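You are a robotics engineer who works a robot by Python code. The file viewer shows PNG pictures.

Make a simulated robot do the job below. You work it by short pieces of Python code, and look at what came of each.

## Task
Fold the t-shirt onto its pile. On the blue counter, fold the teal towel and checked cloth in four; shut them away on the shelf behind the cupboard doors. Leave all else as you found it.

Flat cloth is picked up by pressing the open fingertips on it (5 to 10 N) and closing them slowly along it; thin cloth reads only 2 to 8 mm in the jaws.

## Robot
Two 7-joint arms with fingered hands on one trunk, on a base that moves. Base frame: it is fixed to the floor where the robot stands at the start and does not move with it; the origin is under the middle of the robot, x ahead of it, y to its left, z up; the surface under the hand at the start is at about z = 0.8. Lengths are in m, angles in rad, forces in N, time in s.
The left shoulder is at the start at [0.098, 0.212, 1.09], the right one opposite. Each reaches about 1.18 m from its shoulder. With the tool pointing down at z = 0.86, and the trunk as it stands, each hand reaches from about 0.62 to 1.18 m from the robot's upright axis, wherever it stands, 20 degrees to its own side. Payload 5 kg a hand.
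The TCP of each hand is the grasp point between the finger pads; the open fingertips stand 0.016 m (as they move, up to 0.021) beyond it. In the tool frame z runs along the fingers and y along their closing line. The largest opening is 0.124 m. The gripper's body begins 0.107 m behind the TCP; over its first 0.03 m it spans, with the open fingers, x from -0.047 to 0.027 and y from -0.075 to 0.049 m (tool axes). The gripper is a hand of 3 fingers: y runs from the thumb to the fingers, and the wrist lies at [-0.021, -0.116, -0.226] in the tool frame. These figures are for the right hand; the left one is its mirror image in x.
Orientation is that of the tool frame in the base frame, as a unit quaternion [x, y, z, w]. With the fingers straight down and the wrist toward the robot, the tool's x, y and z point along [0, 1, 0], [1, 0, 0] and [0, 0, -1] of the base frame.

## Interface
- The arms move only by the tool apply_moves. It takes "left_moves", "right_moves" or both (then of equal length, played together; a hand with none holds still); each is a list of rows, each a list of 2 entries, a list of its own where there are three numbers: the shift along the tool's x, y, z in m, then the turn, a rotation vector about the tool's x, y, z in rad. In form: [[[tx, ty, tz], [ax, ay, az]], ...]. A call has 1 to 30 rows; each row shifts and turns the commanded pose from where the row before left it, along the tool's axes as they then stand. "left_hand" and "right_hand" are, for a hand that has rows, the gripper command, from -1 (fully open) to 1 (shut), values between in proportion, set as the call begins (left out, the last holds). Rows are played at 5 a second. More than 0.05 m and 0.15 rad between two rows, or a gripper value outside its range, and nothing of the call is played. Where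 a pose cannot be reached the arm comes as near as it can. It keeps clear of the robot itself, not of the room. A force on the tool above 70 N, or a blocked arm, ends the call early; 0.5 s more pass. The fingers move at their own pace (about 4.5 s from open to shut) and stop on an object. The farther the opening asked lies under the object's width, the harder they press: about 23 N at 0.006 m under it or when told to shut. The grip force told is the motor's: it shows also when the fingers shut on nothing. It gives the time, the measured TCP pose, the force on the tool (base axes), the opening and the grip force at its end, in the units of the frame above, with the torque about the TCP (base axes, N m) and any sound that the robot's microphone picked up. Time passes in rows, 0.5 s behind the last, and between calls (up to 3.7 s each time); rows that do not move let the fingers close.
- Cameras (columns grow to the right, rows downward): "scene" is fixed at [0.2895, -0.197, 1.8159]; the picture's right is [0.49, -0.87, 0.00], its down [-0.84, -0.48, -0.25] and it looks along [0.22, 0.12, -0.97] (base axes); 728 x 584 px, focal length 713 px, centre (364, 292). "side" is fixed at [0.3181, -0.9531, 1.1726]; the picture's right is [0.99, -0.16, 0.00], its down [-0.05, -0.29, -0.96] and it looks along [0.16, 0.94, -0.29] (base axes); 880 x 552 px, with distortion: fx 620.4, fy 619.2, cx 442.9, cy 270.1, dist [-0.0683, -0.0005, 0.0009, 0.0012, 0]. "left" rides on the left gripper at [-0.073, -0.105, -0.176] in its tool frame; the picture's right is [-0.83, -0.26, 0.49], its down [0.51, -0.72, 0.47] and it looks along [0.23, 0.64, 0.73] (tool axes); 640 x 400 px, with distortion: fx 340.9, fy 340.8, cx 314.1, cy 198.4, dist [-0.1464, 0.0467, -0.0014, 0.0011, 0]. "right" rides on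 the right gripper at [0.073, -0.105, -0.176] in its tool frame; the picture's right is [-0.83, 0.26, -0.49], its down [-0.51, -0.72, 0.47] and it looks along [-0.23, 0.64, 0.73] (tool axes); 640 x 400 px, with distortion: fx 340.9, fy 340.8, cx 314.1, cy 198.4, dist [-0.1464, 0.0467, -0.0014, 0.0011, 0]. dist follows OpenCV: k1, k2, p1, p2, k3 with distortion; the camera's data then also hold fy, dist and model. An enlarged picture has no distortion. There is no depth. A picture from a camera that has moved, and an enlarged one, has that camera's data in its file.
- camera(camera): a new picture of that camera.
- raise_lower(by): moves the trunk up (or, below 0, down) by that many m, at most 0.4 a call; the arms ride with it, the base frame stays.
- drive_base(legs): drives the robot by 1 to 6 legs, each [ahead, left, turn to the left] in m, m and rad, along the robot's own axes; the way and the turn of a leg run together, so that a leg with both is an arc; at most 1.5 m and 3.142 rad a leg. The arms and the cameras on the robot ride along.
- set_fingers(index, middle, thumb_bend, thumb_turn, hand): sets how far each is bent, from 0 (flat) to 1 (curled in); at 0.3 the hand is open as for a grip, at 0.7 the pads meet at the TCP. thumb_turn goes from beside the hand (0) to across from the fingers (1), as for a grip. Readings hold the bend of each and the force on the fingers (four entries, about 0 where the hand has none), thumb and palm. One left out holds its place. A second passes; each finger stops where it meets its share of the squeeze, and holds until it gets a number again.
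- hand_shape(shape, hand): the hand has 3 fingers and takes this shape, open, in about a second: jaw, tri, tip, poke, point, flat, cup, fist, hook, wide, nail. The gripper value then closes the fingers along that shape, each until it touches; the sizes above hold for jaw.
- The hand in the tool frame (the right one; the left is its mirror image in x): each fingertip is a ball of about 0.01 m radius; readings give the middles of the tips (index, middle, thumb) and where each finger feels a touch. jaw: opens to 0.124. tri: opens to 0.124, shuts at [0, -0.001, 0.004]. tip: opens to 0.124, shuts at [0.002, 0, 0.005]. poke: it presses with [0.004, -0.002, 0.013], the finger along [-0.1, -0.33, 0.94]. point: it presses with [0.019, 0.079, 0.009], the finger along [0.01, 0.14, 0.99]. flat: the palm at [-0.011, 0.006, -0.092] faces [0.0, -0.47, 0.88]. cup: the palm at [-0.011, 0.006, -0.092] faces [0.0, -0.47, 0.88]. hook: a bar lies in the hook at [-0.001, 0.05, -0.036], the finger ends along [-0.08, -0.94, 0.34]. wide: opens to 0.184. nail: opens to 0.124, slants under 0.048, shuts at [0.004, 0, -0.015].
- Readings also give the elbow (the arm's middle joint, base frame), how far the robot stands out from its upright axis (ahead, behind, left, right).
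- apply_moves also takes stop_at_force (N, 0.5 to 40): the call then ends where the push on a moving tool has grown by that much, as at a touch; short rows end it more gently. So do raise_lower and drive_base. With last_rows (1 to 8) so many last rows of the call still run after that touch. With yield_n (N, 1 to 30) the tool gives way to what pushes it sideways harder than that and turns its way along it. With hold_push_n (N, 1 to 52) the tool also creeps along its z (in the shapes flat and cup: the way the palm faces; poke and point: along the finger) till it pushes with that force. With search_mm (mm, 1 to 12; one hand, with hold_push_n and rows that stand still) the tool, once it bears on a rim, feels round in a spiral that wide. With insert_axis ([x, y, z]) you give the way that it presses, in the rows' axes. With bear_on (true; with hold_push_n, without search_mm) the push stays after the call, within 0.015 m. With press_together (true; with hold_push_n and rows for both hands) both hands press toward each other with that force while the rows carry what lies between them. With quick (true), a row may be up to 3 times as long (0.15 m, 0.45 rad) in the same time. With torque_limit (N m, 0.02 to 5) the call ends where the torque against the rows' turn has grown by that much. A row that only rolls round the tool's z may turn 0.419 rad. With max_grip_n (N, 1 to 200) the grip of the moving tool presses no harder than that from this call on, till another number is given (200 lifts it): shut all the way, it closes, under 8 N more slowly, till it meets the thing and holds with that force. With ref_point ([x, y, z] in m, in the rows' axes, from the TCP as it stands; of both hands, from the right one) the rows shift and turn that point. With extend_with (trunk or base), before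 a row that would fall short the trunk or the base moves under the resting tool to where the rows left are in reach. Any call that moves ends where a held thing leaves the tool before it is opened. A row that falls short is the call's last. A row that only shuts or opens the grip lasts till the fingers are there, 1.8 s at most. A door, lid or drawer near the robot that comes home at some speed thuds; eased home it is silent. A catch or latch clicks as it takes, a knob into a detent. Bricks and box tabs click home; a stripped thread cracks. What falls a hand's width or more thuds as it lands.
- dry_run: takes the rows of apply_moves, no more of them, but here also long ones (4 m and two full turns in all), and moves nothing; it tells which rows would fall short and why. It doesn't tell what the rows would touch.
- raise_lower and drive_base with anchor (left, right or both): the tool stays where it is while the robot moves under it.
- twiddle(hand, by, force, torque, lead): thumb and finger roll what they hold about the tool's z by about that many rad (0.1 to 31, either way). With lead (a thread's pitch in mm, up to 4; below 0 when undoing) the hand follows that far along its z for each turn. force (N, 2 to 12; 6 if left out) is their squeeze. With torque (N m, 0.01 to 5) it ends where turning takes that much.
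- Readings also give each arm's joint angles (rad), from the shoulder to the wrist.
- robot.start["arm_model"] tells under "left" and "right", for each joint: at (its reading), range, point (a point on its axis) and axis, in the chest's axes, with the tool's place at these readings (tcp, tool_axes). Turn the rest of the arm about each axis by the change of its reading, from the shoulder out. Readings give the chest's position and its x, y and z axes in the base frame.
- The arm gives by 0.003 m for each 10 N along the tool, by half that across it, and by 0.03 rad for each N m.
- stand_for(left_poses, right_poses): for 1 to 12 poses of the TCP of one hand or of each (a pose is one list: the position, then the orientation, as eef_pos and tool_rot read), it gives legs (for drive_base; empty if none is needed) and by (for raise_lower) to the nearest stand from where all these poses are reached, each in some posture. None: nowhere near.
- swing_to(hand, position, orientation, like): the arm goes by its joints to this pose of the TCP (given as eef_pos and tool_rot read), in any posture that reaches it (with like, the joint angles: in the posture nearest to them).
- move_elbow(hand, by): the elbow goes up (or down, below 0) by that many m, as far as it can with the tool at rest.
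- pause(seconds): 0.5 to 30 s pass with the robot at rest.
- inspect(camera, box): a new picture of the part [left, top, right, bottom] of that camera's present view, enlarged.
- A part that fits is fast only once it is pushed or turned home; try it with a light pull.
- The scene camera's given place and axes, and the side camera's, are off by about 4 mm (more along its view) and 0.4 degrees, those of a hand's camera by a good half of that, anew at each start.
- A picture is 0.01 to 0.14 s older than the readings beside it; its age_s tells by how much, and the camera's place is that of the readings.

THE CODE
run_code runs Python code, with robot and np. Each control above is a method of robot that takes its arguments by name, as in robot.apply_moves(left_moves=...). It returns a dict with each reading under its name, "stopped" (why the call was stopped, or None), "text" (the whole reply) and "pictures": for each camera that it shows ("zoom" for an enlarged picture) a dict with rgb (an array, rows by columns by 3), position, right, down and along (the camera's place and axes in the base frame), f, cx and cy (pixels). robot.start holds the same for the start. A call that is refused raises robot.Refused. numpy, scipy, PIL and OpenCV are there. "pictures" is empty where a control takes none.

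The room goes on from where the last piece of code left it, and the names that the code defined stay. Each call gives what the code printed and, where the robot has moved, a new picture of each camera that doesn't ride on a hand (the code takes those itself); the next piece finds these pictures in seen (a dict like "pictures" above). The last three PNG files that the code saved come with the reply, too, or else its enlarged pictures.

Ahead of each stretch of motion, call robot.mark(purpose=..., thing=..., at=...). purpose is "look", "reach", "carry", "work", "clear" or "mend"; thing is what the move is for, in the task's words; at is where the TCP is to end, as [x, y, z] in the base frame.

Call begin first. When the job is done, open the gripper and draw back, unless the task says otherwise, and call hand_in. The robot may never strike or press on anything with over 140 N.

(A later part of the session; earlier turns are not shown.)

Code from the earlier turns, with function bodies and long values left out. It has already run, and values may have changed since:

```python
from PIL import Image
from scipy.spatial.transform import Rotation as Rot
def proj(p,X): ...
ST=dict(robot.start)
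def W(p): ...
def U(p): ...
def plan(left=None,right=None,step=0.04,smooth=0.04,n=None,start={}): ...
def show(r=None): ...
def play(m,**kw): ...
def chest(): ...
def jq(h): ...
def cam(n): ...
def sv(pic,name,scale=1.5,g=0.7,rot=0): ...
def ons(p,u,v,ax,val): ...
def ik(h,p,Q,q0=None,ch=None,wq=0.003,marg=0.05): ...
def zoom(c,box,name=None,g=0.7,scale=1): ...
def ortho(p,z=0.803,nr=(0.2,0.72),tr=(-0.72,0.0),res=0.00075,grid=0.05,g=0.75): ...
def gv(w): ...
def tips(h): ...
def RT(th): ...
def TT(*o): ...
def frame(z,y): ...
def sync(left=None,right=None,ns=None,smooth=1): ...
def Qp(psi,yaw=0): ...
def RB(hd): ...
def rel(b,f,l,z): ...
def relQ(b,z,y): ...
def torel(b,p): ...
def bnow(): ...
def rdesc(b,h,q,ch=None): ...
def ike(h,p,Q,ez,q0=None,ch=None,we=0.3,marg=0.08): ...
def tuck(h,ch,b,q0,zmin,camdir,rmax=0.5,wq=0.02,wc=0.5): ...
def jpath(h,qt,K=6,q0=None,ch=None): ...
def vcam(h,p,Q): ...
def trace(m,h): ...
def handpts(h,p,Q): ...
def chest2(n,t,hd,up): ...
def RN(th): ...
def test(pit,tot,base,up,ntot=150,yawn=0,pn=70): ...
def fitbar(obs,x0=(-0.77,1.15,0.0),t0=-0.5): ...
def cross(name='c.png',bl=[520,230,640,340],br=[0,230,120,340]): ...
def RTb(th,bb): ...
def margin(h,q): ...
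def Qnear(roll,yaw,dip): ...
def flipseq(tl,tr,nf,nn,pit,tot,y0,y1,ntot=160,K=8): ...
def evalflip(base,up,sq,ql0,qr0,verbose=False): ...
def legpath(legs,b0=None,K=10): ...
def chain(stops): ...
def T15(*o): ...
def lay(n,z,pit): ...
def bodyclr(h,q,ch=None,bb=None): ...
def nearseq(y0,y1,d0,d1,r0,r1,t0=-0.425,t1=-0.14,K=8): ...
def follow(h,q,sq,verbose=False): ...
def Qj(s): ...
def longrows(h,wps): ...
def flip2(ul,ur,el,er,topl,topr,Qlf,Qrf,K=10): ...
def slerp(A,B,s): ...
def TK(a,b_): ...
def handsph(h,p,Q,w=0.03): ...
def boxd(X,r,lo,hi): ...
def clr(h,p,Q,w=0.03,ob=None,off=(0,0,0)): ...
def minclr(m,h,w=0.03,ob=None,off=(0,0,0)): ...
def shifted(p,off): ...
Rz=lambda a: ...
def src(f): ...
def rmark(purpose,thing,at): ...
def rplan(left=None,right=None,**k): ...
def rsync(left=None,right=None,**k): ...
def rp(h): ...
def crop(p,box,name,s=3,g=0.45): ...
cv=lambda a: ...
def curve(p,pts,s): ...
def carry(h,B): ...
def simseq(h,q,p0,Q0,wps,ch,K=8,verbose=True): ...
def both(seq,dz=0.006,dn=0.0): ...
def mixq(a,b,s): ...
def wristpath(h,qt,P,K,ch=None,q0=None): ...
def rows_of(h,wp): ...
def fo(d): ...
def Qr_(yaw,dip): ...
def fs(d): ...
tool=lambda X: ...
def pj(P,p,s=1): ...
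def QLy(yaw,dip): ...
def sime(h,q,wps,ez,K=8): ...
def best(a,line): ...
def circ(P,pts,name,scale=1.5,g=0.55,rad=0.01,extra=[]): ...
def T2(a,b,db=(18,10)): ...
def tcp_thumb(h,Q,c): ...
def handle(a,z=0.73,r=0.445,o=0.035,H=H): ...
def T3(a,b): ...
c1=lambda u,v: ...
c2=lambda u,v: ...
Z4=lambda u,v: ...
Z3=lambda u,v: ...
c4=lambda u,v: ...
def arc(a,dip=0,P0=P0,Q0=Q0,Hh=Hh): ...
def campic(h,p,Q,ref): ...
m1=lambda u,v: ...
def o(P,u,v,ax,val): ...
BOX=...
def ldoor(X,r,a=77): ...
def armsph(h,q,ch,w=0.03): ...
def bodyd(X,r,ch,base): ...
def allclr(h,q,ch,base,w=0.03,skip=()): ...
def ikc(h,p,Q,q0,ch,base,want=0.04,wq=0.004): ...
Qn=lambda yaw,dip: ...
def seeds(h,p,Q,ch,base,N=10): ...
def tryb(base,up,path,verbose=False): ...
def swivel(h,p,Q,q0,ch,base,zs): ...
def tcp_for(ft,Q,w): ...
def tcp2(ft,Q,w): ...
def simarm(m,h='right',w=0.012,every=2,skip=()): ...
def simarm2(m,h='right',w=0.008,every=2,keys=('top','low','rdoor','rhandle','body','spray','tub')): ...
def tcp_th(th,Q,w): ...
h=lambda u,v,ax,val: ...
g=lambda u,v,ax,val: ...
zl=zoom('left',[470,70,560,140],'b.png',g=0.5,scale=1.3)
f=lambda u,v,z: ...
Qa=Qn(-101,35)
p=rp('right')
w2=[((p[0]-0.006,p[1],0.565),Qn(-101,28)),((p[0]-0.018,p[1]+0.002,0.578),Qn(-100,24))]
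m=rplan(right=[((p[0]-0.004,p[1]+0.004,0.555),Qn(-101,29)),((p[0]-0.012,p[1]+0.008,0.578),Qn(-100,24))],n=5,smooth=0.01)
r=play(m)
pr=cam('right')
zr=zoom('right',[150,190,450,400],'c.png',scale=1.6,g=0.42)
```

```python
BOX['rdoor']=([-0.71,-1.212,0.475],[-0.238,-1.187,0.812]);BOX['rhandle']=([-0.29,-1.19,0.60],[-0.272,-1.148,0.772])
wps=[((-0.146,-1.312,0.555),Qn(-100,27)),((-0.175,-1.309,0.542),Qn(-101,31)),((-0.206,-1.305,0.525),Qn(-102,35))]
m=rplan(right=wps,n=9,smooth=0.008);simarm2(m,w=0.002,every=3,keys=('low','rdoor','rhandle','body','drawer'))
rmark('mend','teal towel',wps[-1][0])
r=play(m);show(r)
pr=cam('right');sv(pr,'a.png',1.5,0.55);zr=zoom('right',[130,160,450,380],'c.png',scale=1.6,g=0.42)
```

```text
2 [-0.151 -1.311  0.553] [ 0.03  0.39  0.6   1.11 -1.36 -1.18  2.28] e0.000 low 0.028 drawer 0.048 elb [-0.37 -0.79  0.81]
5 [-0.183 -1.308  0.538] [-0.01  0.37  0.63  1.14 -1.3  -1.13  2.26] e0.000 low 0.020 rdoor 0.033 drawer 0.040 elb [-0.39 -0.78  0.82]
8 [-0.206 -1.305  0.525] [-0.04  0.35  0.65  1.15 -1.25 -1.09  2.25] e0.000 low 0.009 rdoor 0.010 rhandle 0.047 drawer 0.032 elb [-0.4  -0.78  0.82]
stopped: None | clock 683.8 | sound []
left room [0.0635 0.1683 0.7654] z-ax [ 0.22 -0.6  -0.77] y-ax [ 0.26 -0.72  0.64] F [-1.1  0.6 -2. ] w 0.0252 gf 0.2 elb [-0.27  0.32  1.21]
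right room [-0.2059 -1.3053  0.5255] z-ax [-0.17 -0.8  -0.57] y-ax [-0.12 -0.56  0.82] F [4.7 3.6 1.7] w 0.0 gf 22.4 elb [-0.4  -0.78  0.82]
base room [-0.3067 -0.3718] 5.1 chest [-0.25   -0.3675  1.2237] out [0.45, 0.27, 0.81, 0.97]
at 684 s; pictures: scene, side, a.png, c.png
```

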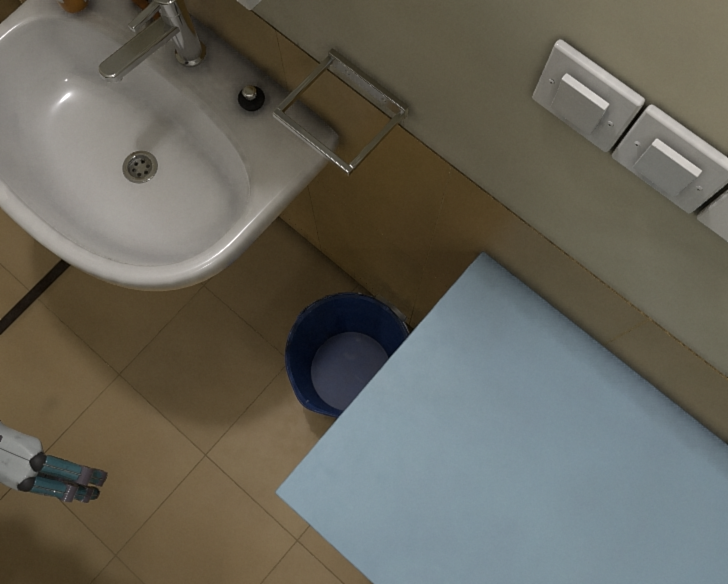

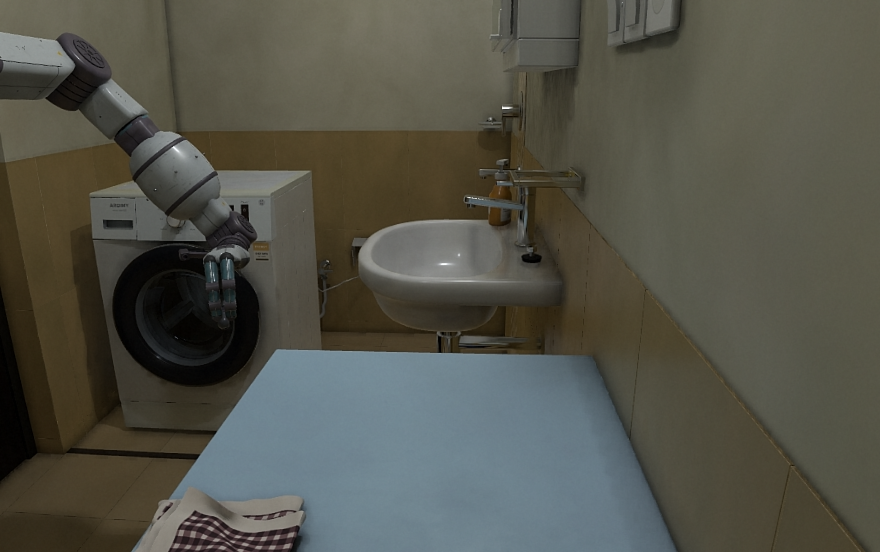

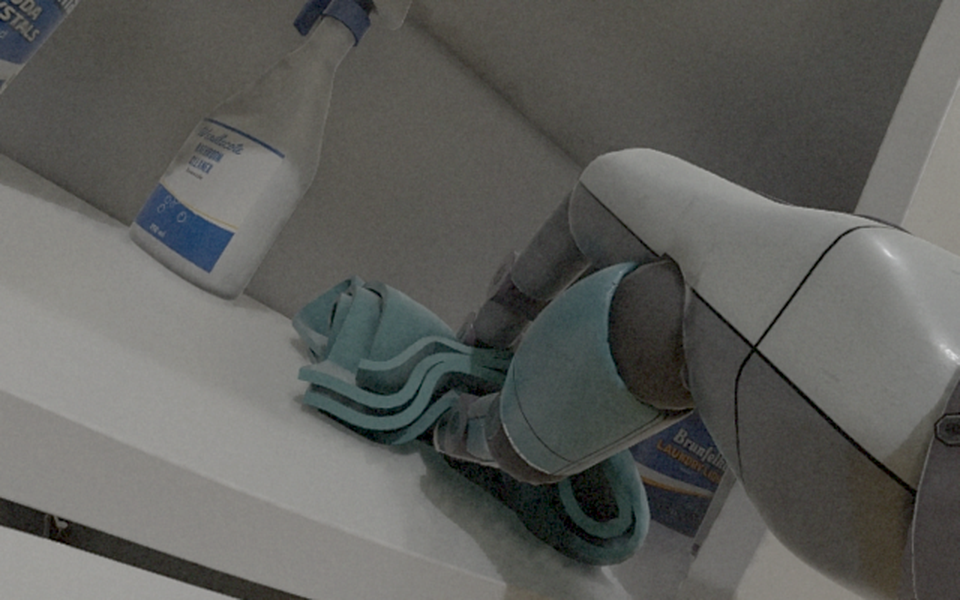

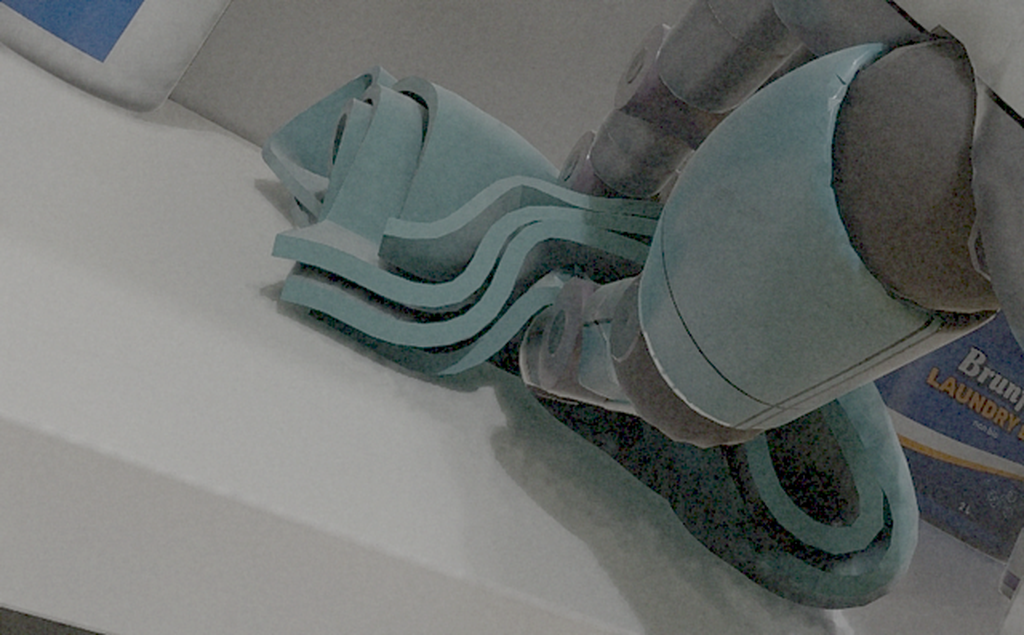

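```python
zr2=zoom('right',[180,200,330,310],'b.png',scale=1.6,g=0.4)
h=lambda u,v,ax,val:ons(zr,u/1.6,v/1.6,ax,val).round(3)
print(U(zr['position']),'shelf edge',h(0,418,1,-1.219),h(500,585,1,-1.219))
print('corner shadow',h(260,290,2,0.493),'hem low',h(440,374,2,0.497),h(310,313,2,0.497),'far shadow',h(255,180,2,0.493),'roll',h(830,607,2,0.498),h(700,540,2,0.498))
zl=zoom('left',[490,75,550,120],'a.png',g=0.5,scale=1.4)
```

```text
[-0.0931 -1.1203  0.5402] shelf edge [-0.102 -1.219  0.495] [-0.163 -1.219  0.495]
corner shadow [-0.141 -1.315  0.493] hem low [-0.178 -1.296  0.497] [-0.148 -1.298  0.497] far shadow [-0.154 -1.457  0.493] roll [-0.254 -1.248  0.498] [-0.224 -1.256  0.498]
at 684 s; pictures: b.png, a.png
```

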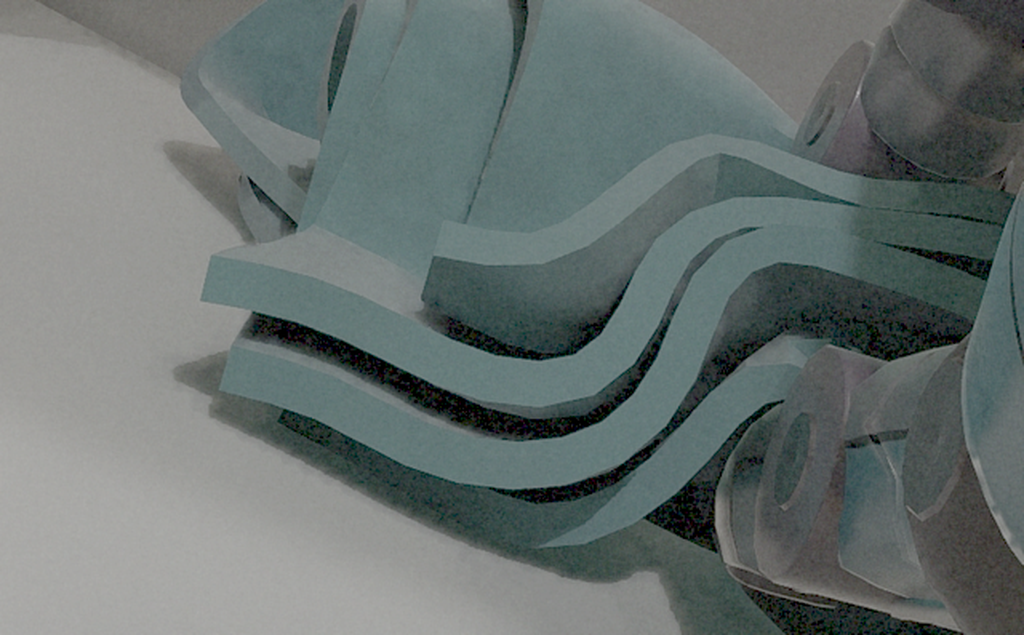

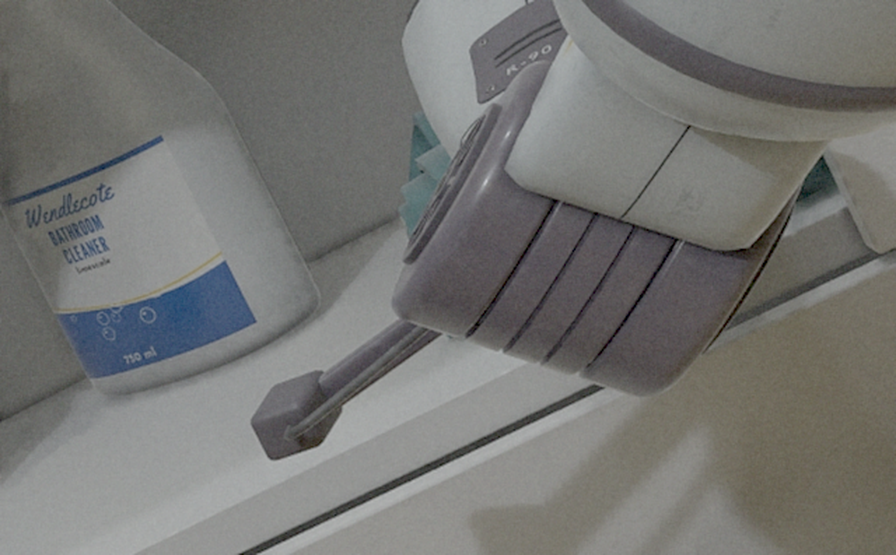

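```python
wps=[((-0.202,-1.263,0.524),Qn(-98,35))]
m=rplan(right=wps,n=5);simarm2(m,w=0.002,every=5,keys=('low','rdoor','rhandle','body','drawer'))
rmark('mend','teal towel',wps[-1][0])
r=play(m);show(r)
pr=cam('right');sv(pr,'a.png',1.5,0.55);zr=zoom('right',[130,160,450,380],'c.png',scale=1.6,g=0.42)
h=lambda u,v,ax,val:ons(zr,u/1.6,v/1.6,ax,val).round(3)
```

```text
4 [-0.202 -1.263  0.524] [-0.1   0.29  0.62  1.26 -1.29 -1.1   2.26] e0.000 low 0.008 rdoor 0.011 rhandle 0.042 drawer 0.031 elb [-0.43 -0.76  0.83]
stopped: None | clock 685.3 | sound []
left room [0.0635 0.1682 0.7655] z-ax [ 0.22 -0.6  -0.77] y-ax [ 0.26 -0.72  0.64] F [-1.1  0.6 -1.9] w 0.0252 gf 0.1 elb [-0.27  0.32  1.21]
right room [-0.2021 -1.2628  0.5238] z-ax [-0.12 -0.81 -0.57] y-ax [-0.08 -0.57  0.82] F [3.7 3.4 0.9] w 0.0 gf 22.6 elb [-0.43 -0.75  0.82]
base room [-0.3067 -0.3718] 5.1 chest [-0.2498 -0.3676  1.2237] out [0.45, 0.27, 0.81, 0.93]
at 685 s; pictures: scene, side, a.png, c.png
```

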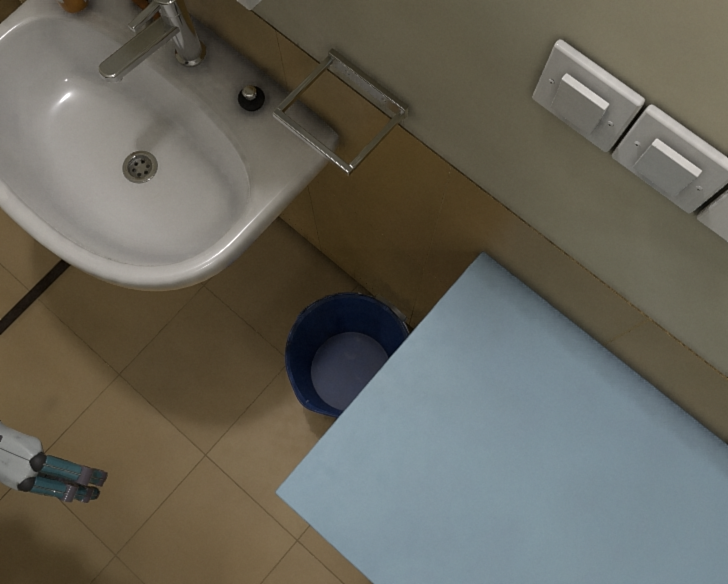

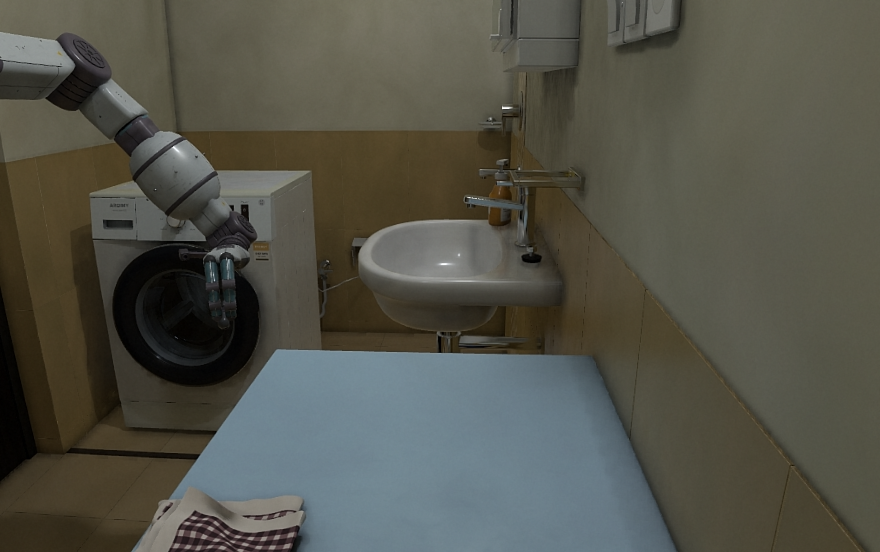

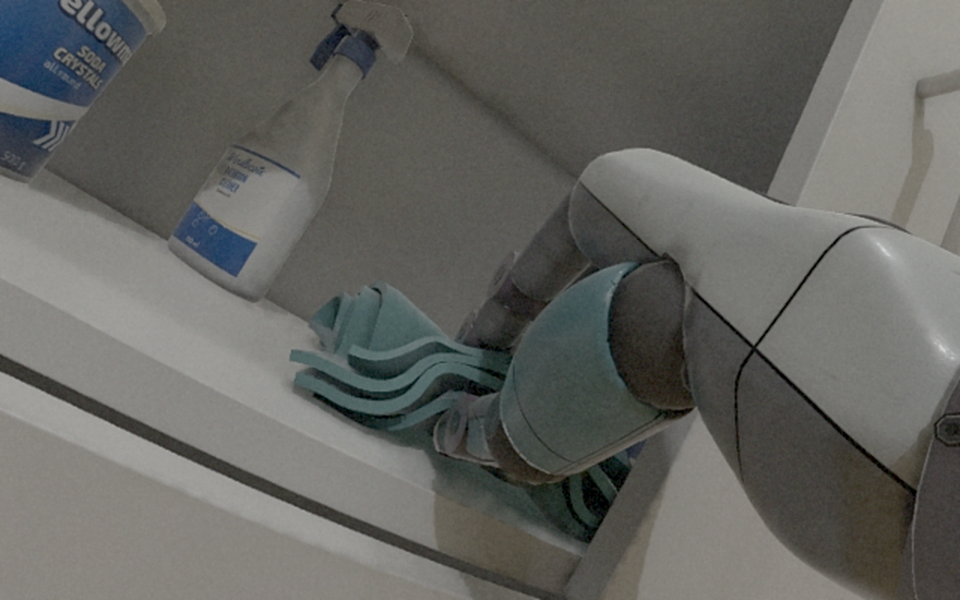

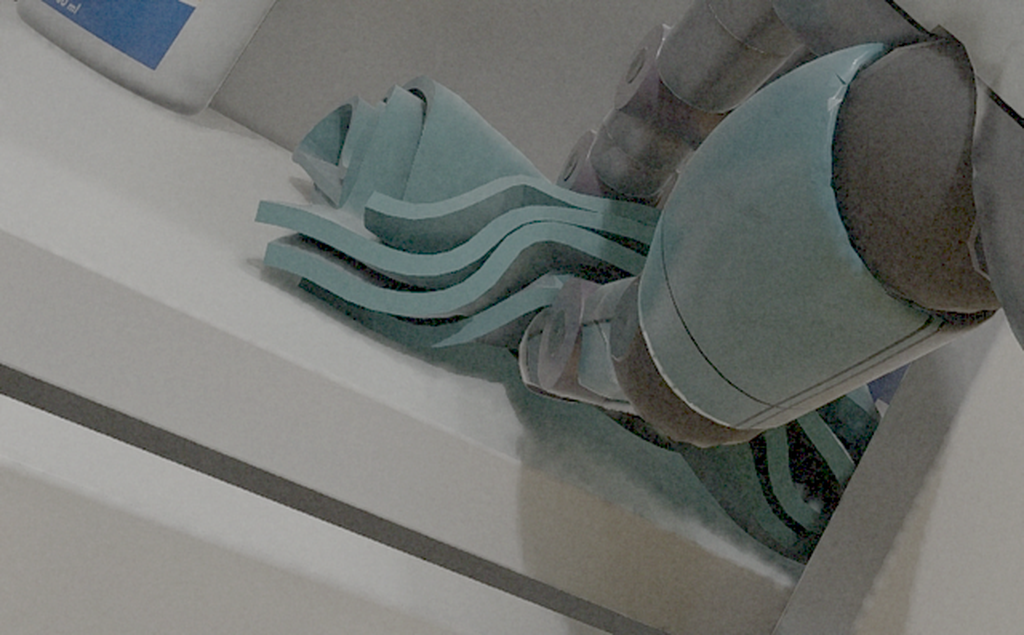

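```python
zl=zoom('left',[495,80,535,110],'a.png',g=0.5,scale=1.5);zr2=zoom('right',[200,165,320,255],'b.png',scale=1.6,g=0.4)
for t in(-1.33,-1.36,-1.39,-1.42):print(t,'crest',h(422,78,1,t),'far loop top',h(357,97,1,t-0.08),'tip',h(293,156,1,t-0.08))
print('far shadow',h(290,178,2,0.493),'corner shadow',h(246,259,2,0.493),'spray R',h(200,113,2,0.493),'wall line',h(250,127,2,0.493))
```

```text
-1.33 crest [-0.156 -1.33   0.549] far loop top [-0.156 -1.41   0.535] tip [-0.148 -1.41   0.505]
-1.36 crest [-0.162 -1.36   0.551] far loop top [-0.161 -1.44   0.534] tip [-0.152 -1.44   0.502]
-1.39 crest [-0.169 -1.39   0.552] far loop top [-0.166 -1.47   0.534] tip [-0.156 -1.47   0.499]
-1.42 crest [-0.175 -1.42   0.553] far loop top [-0.171 -1.5    0.534] tip [-0.16  -1.5    0.496]
far shadow [-0.157 -1.45   0.493] corner shadow [-0.133 -1.28   0.493] spray R [-0.117 -1.51   0.493] wall line [-0.143 -1.565  0.493]
at 685 s; pictures: a.png, b.png
```

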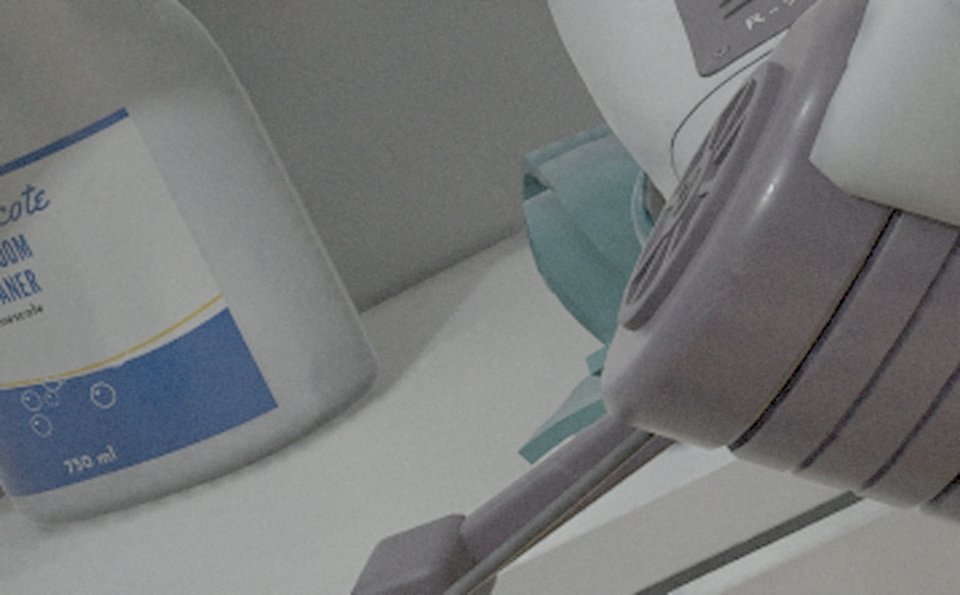

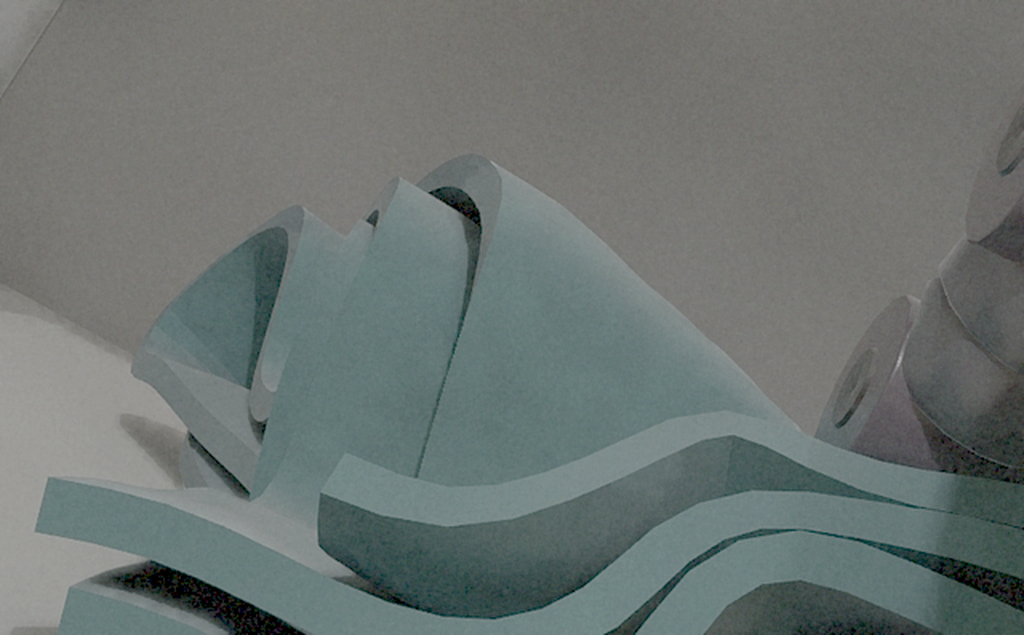

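```python
tw=[(-0.135,-1.25,0.51),(-0.16,-1.37,0.55),(-0.16,-1.5,0.51),(-0.33,-1.5,0.51),(-0.28,-1.24,0.51)]
for P,Q in [((-0.17,-1.14,0.72),Qn(-105,45)),((-0.17,-1.14,0.70),Qn(-112,50)),((-0.14,-1.14,0.70),Qn(-112,50)),((-0.17,-1.13,0.76),Qn(-108,55))]:
    cp=campic('right',W(np.array(P)),Q,pr);uv,_=proj(cp,W(np.array(tw)));q,e=ik('right',W(np.array(P)),Q);D=allclr('right',q,chest(),bnow())[0]
    print(P,U(cp['position']).round(2),(uv*1.5).round(0).tolist(),q.round(2),round(e,3),{k:round(v.min(),3) for k,v in D.items() if v.min()<0.07})
```

```text
(-0.17, -1.14, 0.72) [-0.05 -0.97  0.77] [[198.0, 563.0], [258.0, 431.0], [241.0, 397.0], [372.0, 447.0], [388.0, 612.0]] [-0.3   0.17  0.7   2.06 -0.86 -1.41  1.65] 0.0 {'top': np.float64(0.05), 'rdoor': np.float64(0.046), 'rhandle': np.float64(0.069)}
(-0.17, -1.14, 0.7) [-0.03 -0.99  0.77] [[204.0, 516.0], [252.0, 379.0], [227.0, 341.0], [361.0, 387.0], [390.0, 553.0]] [-0.21  0.18  0.72  2.03 -0.78 -1.5   1.6 ] 0.0 {'top': np.float64(0.052), 'rdoor': np.float64(0.043), 'rhandle': np.float64(0.066)}
(-0.14, -1.14, 0.7) [ 0.   -0.99  0.77] [[248.0, 523.0], [285.0, 389.0], [253.0, 350.0], [381.0, 394.0], [420.0, 556.0]] [-0.15  0.19  0.71  2.01 -0.8  -1.53  1.56] 0.0 {'top': np.float64(0.052), 'rdoor': np.float64(0.069)}
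(-0.17, -1.13, 0.76) [-0.04 -0.97  0.84] [[199.0, 534.0], [255.0, 404.0], [244.0, 359.0], [370.0, 401.0], [370.0, 572.0]] [-0.35  0.24  0.78  2.2  -0.56 -1.56  1.54] 0.0 {'top': np.float64(0.046), 'rdoor': np.float64(0.046), 'rhandle': np.float64(0.069)}
at 685 s; pictures: none, as the robot has not moved
```

```python
T=U(np.array(tips('right')));th0=T[2];Qs=Qn(-99,35);print(th0)
wps=[]
for k in range(1,6):
    w=min(0.0055*k,0.026);wps.append((W(tcp_th((th0[0],th0[1]+0.0005*k,0.5085),Qs,w)),Qs))
p1=U(wps[-1][0])
m1={'right_moves':rows_of('right',wps)}
m2=plan(right=[(W(p1+[0.008,0.05,0.0]),Qs),(W(np.array([-0.175,-1.165,0.57])),Qn(-102,40)),(W(np.array([-0.14,-1.14,0.70])),Qn(-108,50))],step=0.03,smooth=0.02,start={'right':wps[-1]})
m={'right_moves':m1['right_moves']+m2['right_moves']};simarm2(m,w=0.026,every=2,keys=('low','rdoor','rhandle','body','drawer','top'))
rmark('clear','teal towel',(-0.14,-1.14,0.70))
r=play(m,right_hand=gv(0.028));show(r)
pr=cam('right');sv(pr,'a.png',1.5,0.55);zr=zoom('right',[90,190,370,400],'c.png',scale=1.6,g=0.5);zl=zoom('left',[490,70,560,120],'b.png',g=0.5,scale=1.4)
```

```text
[-0.2013 -1.26    0.5102]
1 [-0.202 -1.265  0.525] [-0.09  0.29  0.63  1.25 -1.28 -1.1   2.25] e0.000 low -0.001 rdoor 0.012 rhandle 0.043 drawer 0.026 elb [-0.43 -0.76  0.82]
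3 [-0.203 -1.268  0.529] [-0.09  0.29  0.63  1.26 -1.27 -1.1   2.24] e0.000 low 0.004 rdoor 0.010 rhandle 0.042 drawer 0.030 elb [-0.43 -0.76  0.82]
5 [-0.201 -1.256  0.531] [-0.1   0.28  0.63  1.29 -1.28 -1.11  2.23] e0.000 low 0.005 rdoor 0.013 rhandle 0.044 drawer 0.029 elb [-0.43 -0.75  0.82]
7 [-0.192 -1.21   0.538] [-0.12  0.21  0.62  1.42 -1.27 -1.16  2.15] e0.000 low 0.015 rdoor 0.016 rhandle 0.053 drawer 0.032 elb [-0.45 -0.72  0.82]
9 [-0.176 -1.17   0.569] [-0.14  0.14  0.63  1.62 -1.17 -1.2   1.98] e0.000 rdoor 0.031 body 0.056 elb [-0.47 -0.69  0.82]
11 [-0.162 -1.156  0.617] [-0.16  0.13  0.67  1.79 -1.03 -1.26  1.79] e0.000 rdoor 0.047 body 0.054 elb [-0.48 -0.68  0.83]
13 [-0.149 -1.146  0.667] [-0.16  0.13  0.71  1.94 -0.9  -1.34  1.62] e0.000 body 0.056 elb [-0.48 -0.68  0.83]
15 [-0.14 -1.14  0.7 ] [-0.15  0.14  0.74  2.03 -0.82 -1.41  1.52] e0.000 body 0.059 top 0.053 elb [-0.47 -0.69  0.83]
stopped: None | clock 689.0 | sound []
left room [0.0636 0.1682 0.7656] z-ax [ 0.22 -0.6  -0.77] y-ax [ 0.26 -0.72  0.64] F [-1.2  0.2 -2.1] w 0.0252 gf 0.0 elb [-0.27  0.32  1.21]
right room [-0.14   -1.1413  0.7005] z-ax [-0.2  -0.61 -0.77] y-ax [-0.24 -0.73  0.64] F [3.3 3.  0.6] w 0.0274 gf 0.1 elb [-0.49 -0.73  0.85]
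base room [-0.3067 -0.3718] 5.1 chest [-0.2498 -0.3676  1.2237] out [0.45, 0.3, 0.81, 0.82]
at 689 s; pictures: scene, side, a.png, c.png, b.png
```

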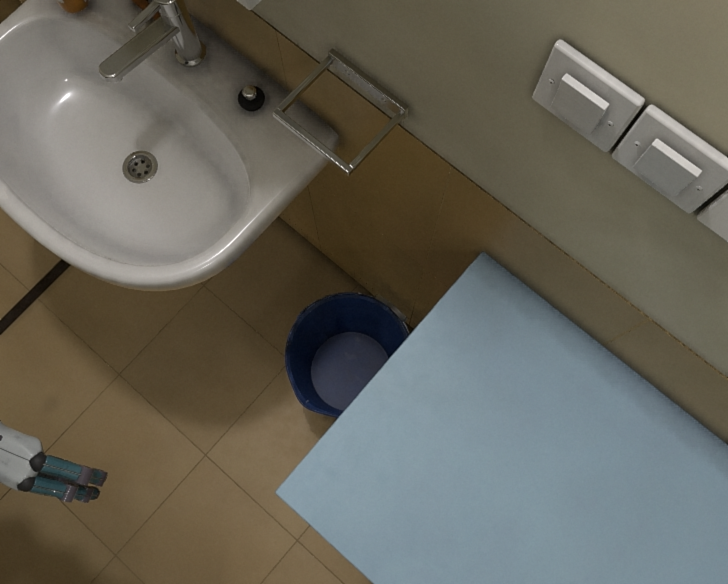

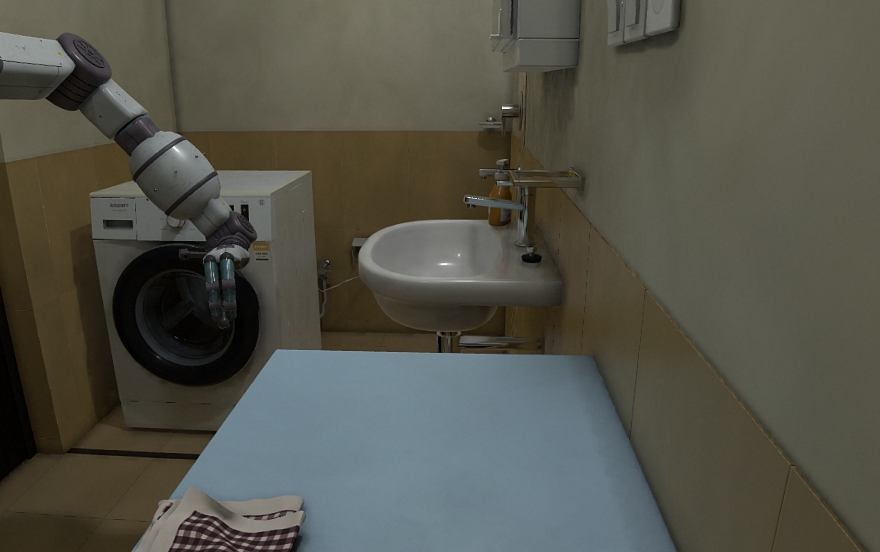

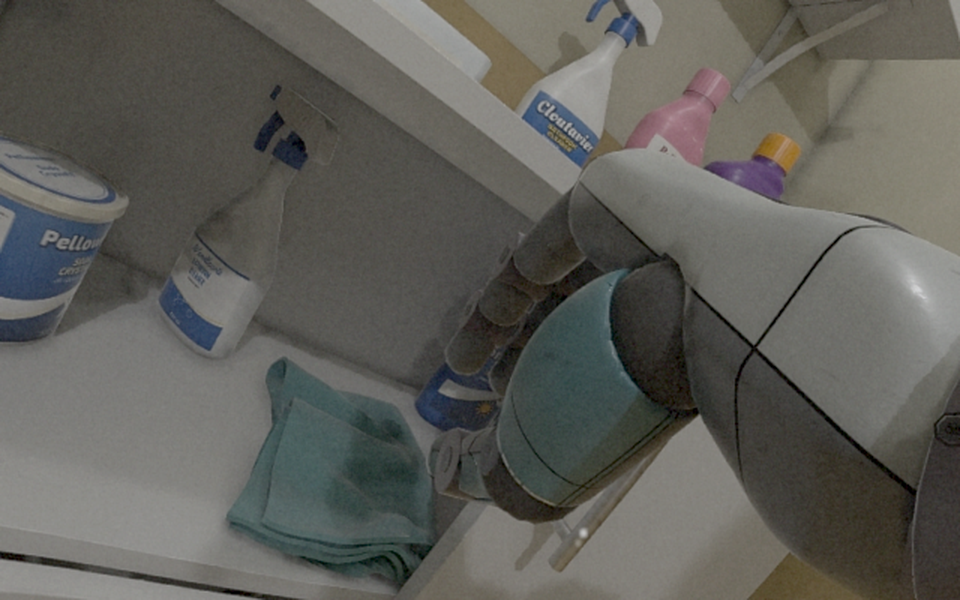

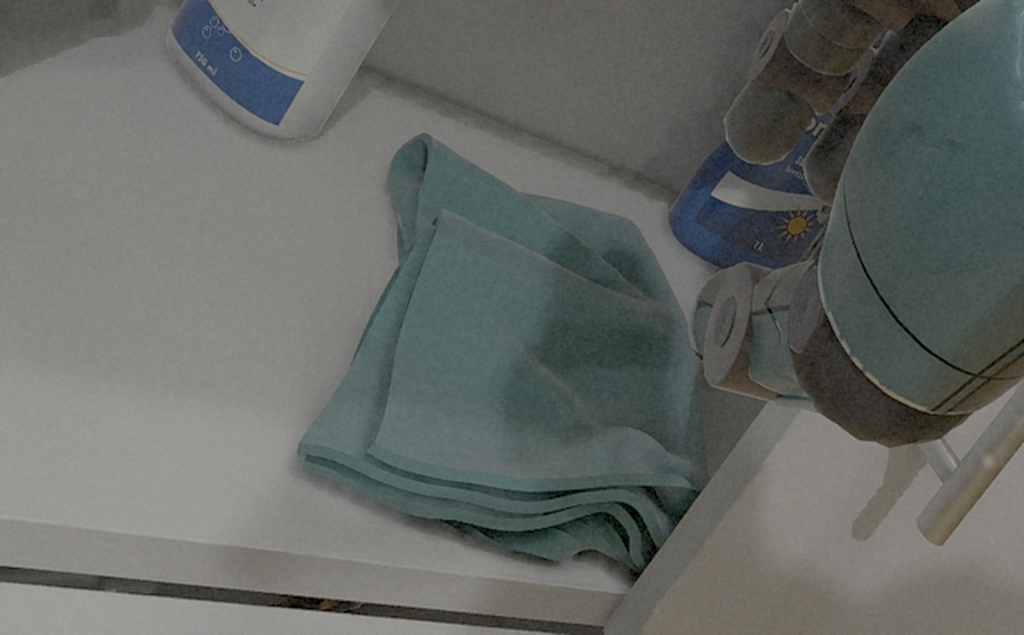

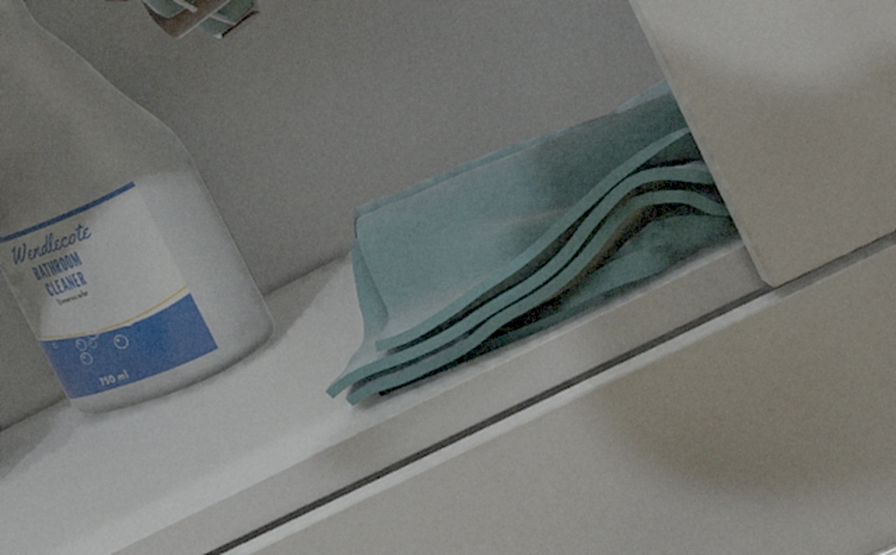

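```python
zr3=zoom('right',[140,220,320,400],'c.png',scale=1.5,g=0.5)
Image.fromarray(ortho(zr,z=0.505,nr=(-0.45,0.05),tr=(-1.62,-1.18),res=0.0006,g=0.5)).rotate(90,expand=True).save('a.png')
h=lambda u,v,ax,val:ons(zr,u/1.6,v/1.6,ax,val).round(3)
print('shelf edge',h(0,520,2,0.493),h(620,597,2,0.493),'wall',h(370,72,2,0.493),h(660,188,2,0.493))
for nm,uv,z in [('nearL',(300,452),0.50),('near mid',(555,560),0.497),('near R',(640,578),0.497),('crest L',(440,212),0.548),('crest R',(680,310),0.53),('far loop top',(425,135),0.535),('far loop low',(400,255),0.497),('far mid',(520,190),0.51),('far R',(630,218),0.515),('roll',(700,400),0.51)]:print(nm,h(*uv,2,z))
print('crest',TT((zr,440/1.6,212/1.6),(zl,358/1.4,222/1.4)),'loop',TT((zr,425/1.6,135/1.6),(zl,356/1.4,208/1.4)))
print('tub',[ons(pr,u/1.5,v/1.5,2,0.493).round(3) for u,v in[(0,342),(30,341),(55,333)]],'spray',h(300,140,2,0.493),h(170,55,2,0.493))
```

```text
shelf edge [-0.04  -1.223  0.493] [-0.248 -1.219  0.493] wall [-0.145 -1.598  0.493] [-0.385 -1.591  0.493]
nearL [-0.118 -1.257  0.5  ]
near mid [-0.218 -1.228  0.497]
near R [-0.257 -1.225  0.497]
crest L [-0.152 -1.358  0.548]
crest R [-0.304 -1.368  0.53 ]
far loop top [-0.156 -1.452  0.535]
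far loop low [-0.159 -1.395  0.497]
far mid [-0.232 -1.477  0.51 ]
far R [-0.312 -1.481  0.515]
roll [-0.315 -1.324  0.51 ]
crest (array([-0.1537, -1.3738,  0.5357]), [0.005, 0.005]) loop (array([-0.1587, -1.4709,  0.5235]), [0.0035, 0.0035])
tub [array([ 0.065, -1.383,  0.493]), array([ 0.049, -1.397,  0.493]), array([ 0.038, -1.42 ,  0.493])] spray [-0.106 -1.48   0.493] [-0.032 -1.523  0.493]
at 689 s; pictures: c.png, a.png
```

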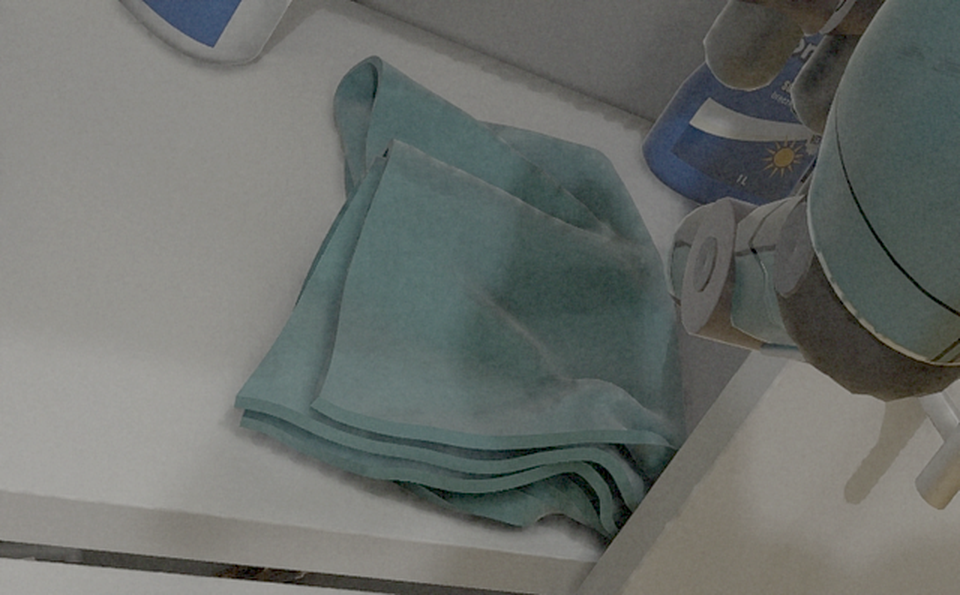

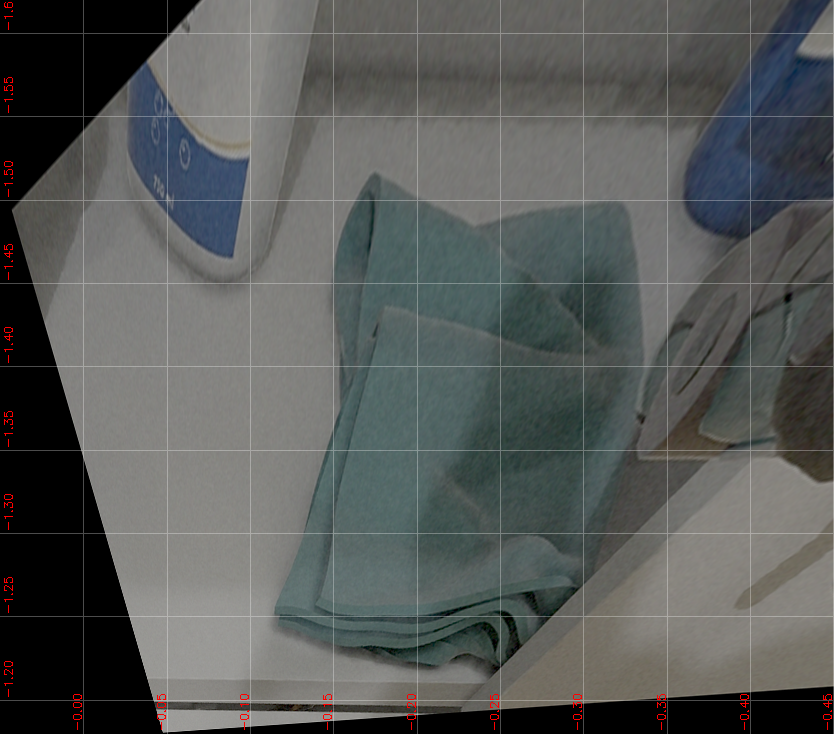

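```python
def Qsp(yaw,dip,tilt):
    "closing line along the towel; the wrist leans to the left (+n) by tilt"
    return Qn(yaw,dip)*Rot.from_rotvec([0,np.radians(-tilt),0])
for tilt in(35,45,52):
  for dip in(84,):
    Q=Qsp(-98,dip,tilt);q=jq('right')
    for P,w in[((-0.172,-1.37,0.56),0.068),((-0.172,-1.37,0.52),0.068),((-0.176,-1.395,0.52),0.118)]:
        q,e=ik('right',W(np.array(P)),Q,q);D,a,A,pts=allclr('right',q,chest(),bnow(),w)
        print(tilt,dip,P,q.round(2),round(e,3),{k:round(float(v.min()),3) for k,v in D.items() if v.min()<0.06},'elb',U(pts[3]).round(2),'wr',U(pts[5]).round(3))
    print('   tips dz',[round(float(U(Q.apply(t))[2]),4) for t in([0.009,0.044,0.0047],[-0.015,0.044,0.005],[0,-0.046,0.004])],'z',U(Q.apply([0,0,1])).round(2))
```

```text
35 84 (-0.172, -1.37, 0.56) [ 0.13  0.69  0.78  1.01 -0.19 -1.31  0.92] 0.0 {'top': -0.018, 'items': 0.011, 'low': 0.048, 'rdoor': 0.042, 'rhandle': 0.056, 'tub': 0.052, 'spray': 0.045} elb [-0.29 -0.91  0.88] wr [-0.042 -1.251  0.744]
35 84 (-0.172, -1.37, 0.52) [ 0.19  0.7   0.73  0.88 -0.23 -1.23  0.96] 0.0 {'top': 0.005, 'items': 0.038, 'low': 0.008, 'rdoor': 0.051, 'tub': 0.05, 'spray': 0.045} elb [-0.27 -0.91  0.87] wr [-0.042 -1.251  0.704]
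35 84 (-0.176, -1.395, 0.52) [ 0.24  0.75  0.72  0.76 -0.23 -1.16  0.95] 0.0 {'top': -0.016, 'items': 0.018, 'low': 0.005, 'rdoor': 0.045, 'tub': 0.031, 'spray': 0.025} elb [-0.25 -0.92  0.88] wr [-0.046 -1.276  0.704]
   tips dz [-0.0044, 0.0091, -0.0081] z [-0.58 -0.   -0.81]
45 84 (-0.172, -1.37, 0.56) [ 0.24  0.73  0.71  0.87 -0.32 -1.37  0.86] 0.0 {'top': -0.008, 'items': 0.025, 'low': 0.048, 'tub': 0.041, 'spray': 0.041} elb [-0.25 -0.92  0.88] wr [-0.011 -1.258  0.722]
45 84 (-0.172, -1.37, 0.52) [ 0.33  0.74  0.66  0.71 -0.36 -1.28  0.92] 0.0 {'top': 0.007, 'items': 0.041, 'low': 0.008, 'tub': 0.041, 'spray': 0.04} elb [-0.22 -0.92  0.87] wr [-0.011 -1.258  0.682]
45 84 (-0.176, -1.395, 0.52) [ 0.41  0.8   0.62  0.53 -0.38 -1.19  0.93] 0.0 {'top': -0.012, 'items': 0.022, 'low': 0.005, 'tub': 0.019, 'spray': 0.018} elb [-0.18 -0.93  0.89] wr [-0.015 -1.283  0.682]
   tips dz [-0.005, 0.0116, -0.0076] z [-0.71  0.03 -0.7 ]
52 84 (-0.172, -1.37, 0.56) [ 0.34  0.75  0.66  0.74 -0.43 -1.4   0.83] 0.0 {'top': -0.006, 'items': 0.028, 'low': 0.048, 'tub': 0.036, 'spray': 0.038} elb [-0.21 -0.92  0.88] wr [ 0.009 -1.263  0.703]
52 84 (-0.172, -1.37, 0.52) [ 0.46  0.77  0.6   0.52 -0.48 -1.28  0.91] 0.0 {'top': 0.011, 'items': 0.045, 'low': 0.008, 'tub': 0.035, 'spray': 0.038} elb [-0.17 -0.92  0.88] wr [ 0.009 -1.263  0.663]
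52 84 (-0.176, -1.395, 0.52) [ 0.67  0.87  0.51  0.17 -0.56 -1.1   0.98] 0.002 {'top': -0.014, 'items': 0.02, 'low': 0.007, 'tub': 0.015, 'spray': 0.015} elb [-0.1  -0.94  0.93] wr [ 0.004 -1.285  0.664]
   tips dz [-0.0053, 0.0133, -0.0073] z [-0.79  0.05 -0.61]
at 689 s; pictures: none, as the robot has not moved
```

```python
QA=Qsp(-98,70,36);QB=Qsp(-98,86,40)
print([round(float(U(QB.apply(t))[2]),4) for t in([0.009,0.05,0.0047],[-0.015,0.05,0.005],[0,-0.052,0.004])])
Pc=np.array([-0.174,-1.355,0.519])
wps=[((-0.15,-1.22,0.615),Qsp(-103,58,16)),((-0.168,-1.32,0.565),QA),((-0.173,-1.352,0.545),Qsp(-98,80,39)),(Pc+[0,0,0.012],QB)]
m=rplan(right=wps,step=0.022,smooth=0.02);simarm2(m,w=0.08,every=1,keys=('top','low','rdoor','rhandle','body','tub','spray'))
for p,Q in trace(m,'right')[-8:]:print([U(p+Q.apply(t)).round(3) for t in([0.009,0.05,0.0047],[0,-0.052,0.004])])
```

```text
[-0.0059, 0.0093, -0.0067]
0 [-0.141 -1.147  0.694] [-0.21  0.23  0.69  2.01 -0.74 -1.49  1.58] e0.000 top 0.034 rdoor 0.059 elb [-0.48 -0.73  0.85]
1 [-0.142 -1.159  0.681] [-0.2   0.25  0.7   1.96 -0.72 -1.49  1.56] e0.000 top 0.033 rdoor 0.058 elb [-0.48 -0.74  0.85]
2 [-0.144 -1.173  0.666] [-0.18  0.28  0.7   1.91 -0.69 -1.49  1.54] e0.000 top 0.040 rdoor 0.056 elb [-0.47 -0.75  0.85]
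3 [-0.146 -1.186  0.651] [-0.16  0.3   0.7   1.85 -0.66 -1.48  1.51] e0.000 top 0.045 rdoor 0.056 elb [-0.46 -0.76  0.84]
4 [-0.147 -1.2    0.637] [-0.14  0.33  0.71  1.79 -0.63 -1.48  1.49] e0.000 top 0.049 rdoor 0.058 elb [-0.44 -0.77  0.84]
5 [-0.149 -1.214  0.622] [-0.12  0.35  0.71  1.72 -0.6  -1.48  1.46] e0.000 top 0.057 elb [-0.43 -0.78  0.84]
6 [-0.152 -1.23   0.61 ] [-0.1   0.39  0.71  1.66 -0.57 -1.47  1.42] e0.000  elb [-0.42 -0.8   0.84]
7 [-0.155 -1.246  0.602] [-0.08  0.42  0.71  1.59 -0.54 -1.47  1.38] e0.000  elb [-0.41 -0.81  0.84]
8 [-0.158 -1.262  0.594] [-0.06  0.46  0.71  1.52 -0.5  -1.47  1.33] e0.000  elb [-0.39 -0.83  0.85]
9 [-0.16  -1.278  0.586] [-0.03  0.49  0.71  1.45 -0.47 -1.47  1.29] e0.000 low 0.057 elb [-0.38 -0.84  0.85]
10 [-0.163 -1.294  0.578] [-0.01  0.53  0.7   1.37 -0.45 -1.46  1.25] e0.000 top 0.056 low 0.051 elb [-0.36 -0.85  0.85]
11 [-0.166 -1.31   0.57 ] [ 0.03  0.57  0.69  1.28 -0.42 -1.45  1.2 ] e0.000 top 0.044 low 0.044 elb [-0.35 -0.87  0.85]
12 [-0.169 -1.324  0.562] [ 0.06  0.6   0.68  1.2  -0.38 -1.43  1.15] e0.000 top 0.033 low 0.039 elb [-0.33 -0.88  0.86]
13 [-0.17  -1.335  0.555] [ 0.08  0.63  0.69  1.13 -0.34 -1.4   1.1 ] e0.000 top 0.025 low 0.035 elb [-0.31 -0.89  0.86]
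14 [-0.172 -1.346  0.549] [ 0.11  0.66  0.69  1.06 -0.29 -1.38  1.05] e0.000 top 0.021 low 0.031 elb [-0.3  -0.9   0.87]
15 [-0.173 -1.352  0.541] [ 0.14  0.69  0.69  0.99 -0.25 -1.36  0.99] e0.000 top 0.017 low 0.026 spray 0.057 elb [-0.29 -0.91  0.87]
16 [-0.174 -1.354  0.535] [ 0.17  0.7   0.69  0.94 -0.22 -1.34  0.94] e0.000 top 0.009 low 0.022 rdoor 0.058 spray 0.054 elb [-0.27 -0.91  0.87]
17 [-0.174 -1.355  0.531] [ 0.18  0.71  0.69  0.91 -0.2  -1.33  0.92] e0.000 top 0.004 low 0.020 rdoor 0.057 tub 0.057 spray 0.053 elb [-0.27 -0.91  0.88]
[array([-0.166, -1.343,  0.59 ]), array([-0.158, -1.248,  0.554])]
[array([-0.169, -1.36 ,  0.58 ]), array([-0.162, -1.263,  0.548])]
[array([-0.171, -1.374,  0.57 ]), array([-0.164, -1.276,  0.543])]
[array([-0.173, -1.386,  0.56 ]), array([-0.166, -1.286,  0.539])]
[array([-0.175, -1.396,  0.55 ]), array([-0.168, -1.295,  0.535])]
[array([-0.176, -1.403,  0.539]), array([-0.169, -1.301,  0.531])]
[array([-0.177, -1.405,  0.53 ]), array([-0.169, -1.303,  0.527])]
[array([-0.177, -1.406,  0.525]), array([-0.169, -1.303,  0.524])]
at 689 s; pictures: none, as the robot has not moved
```

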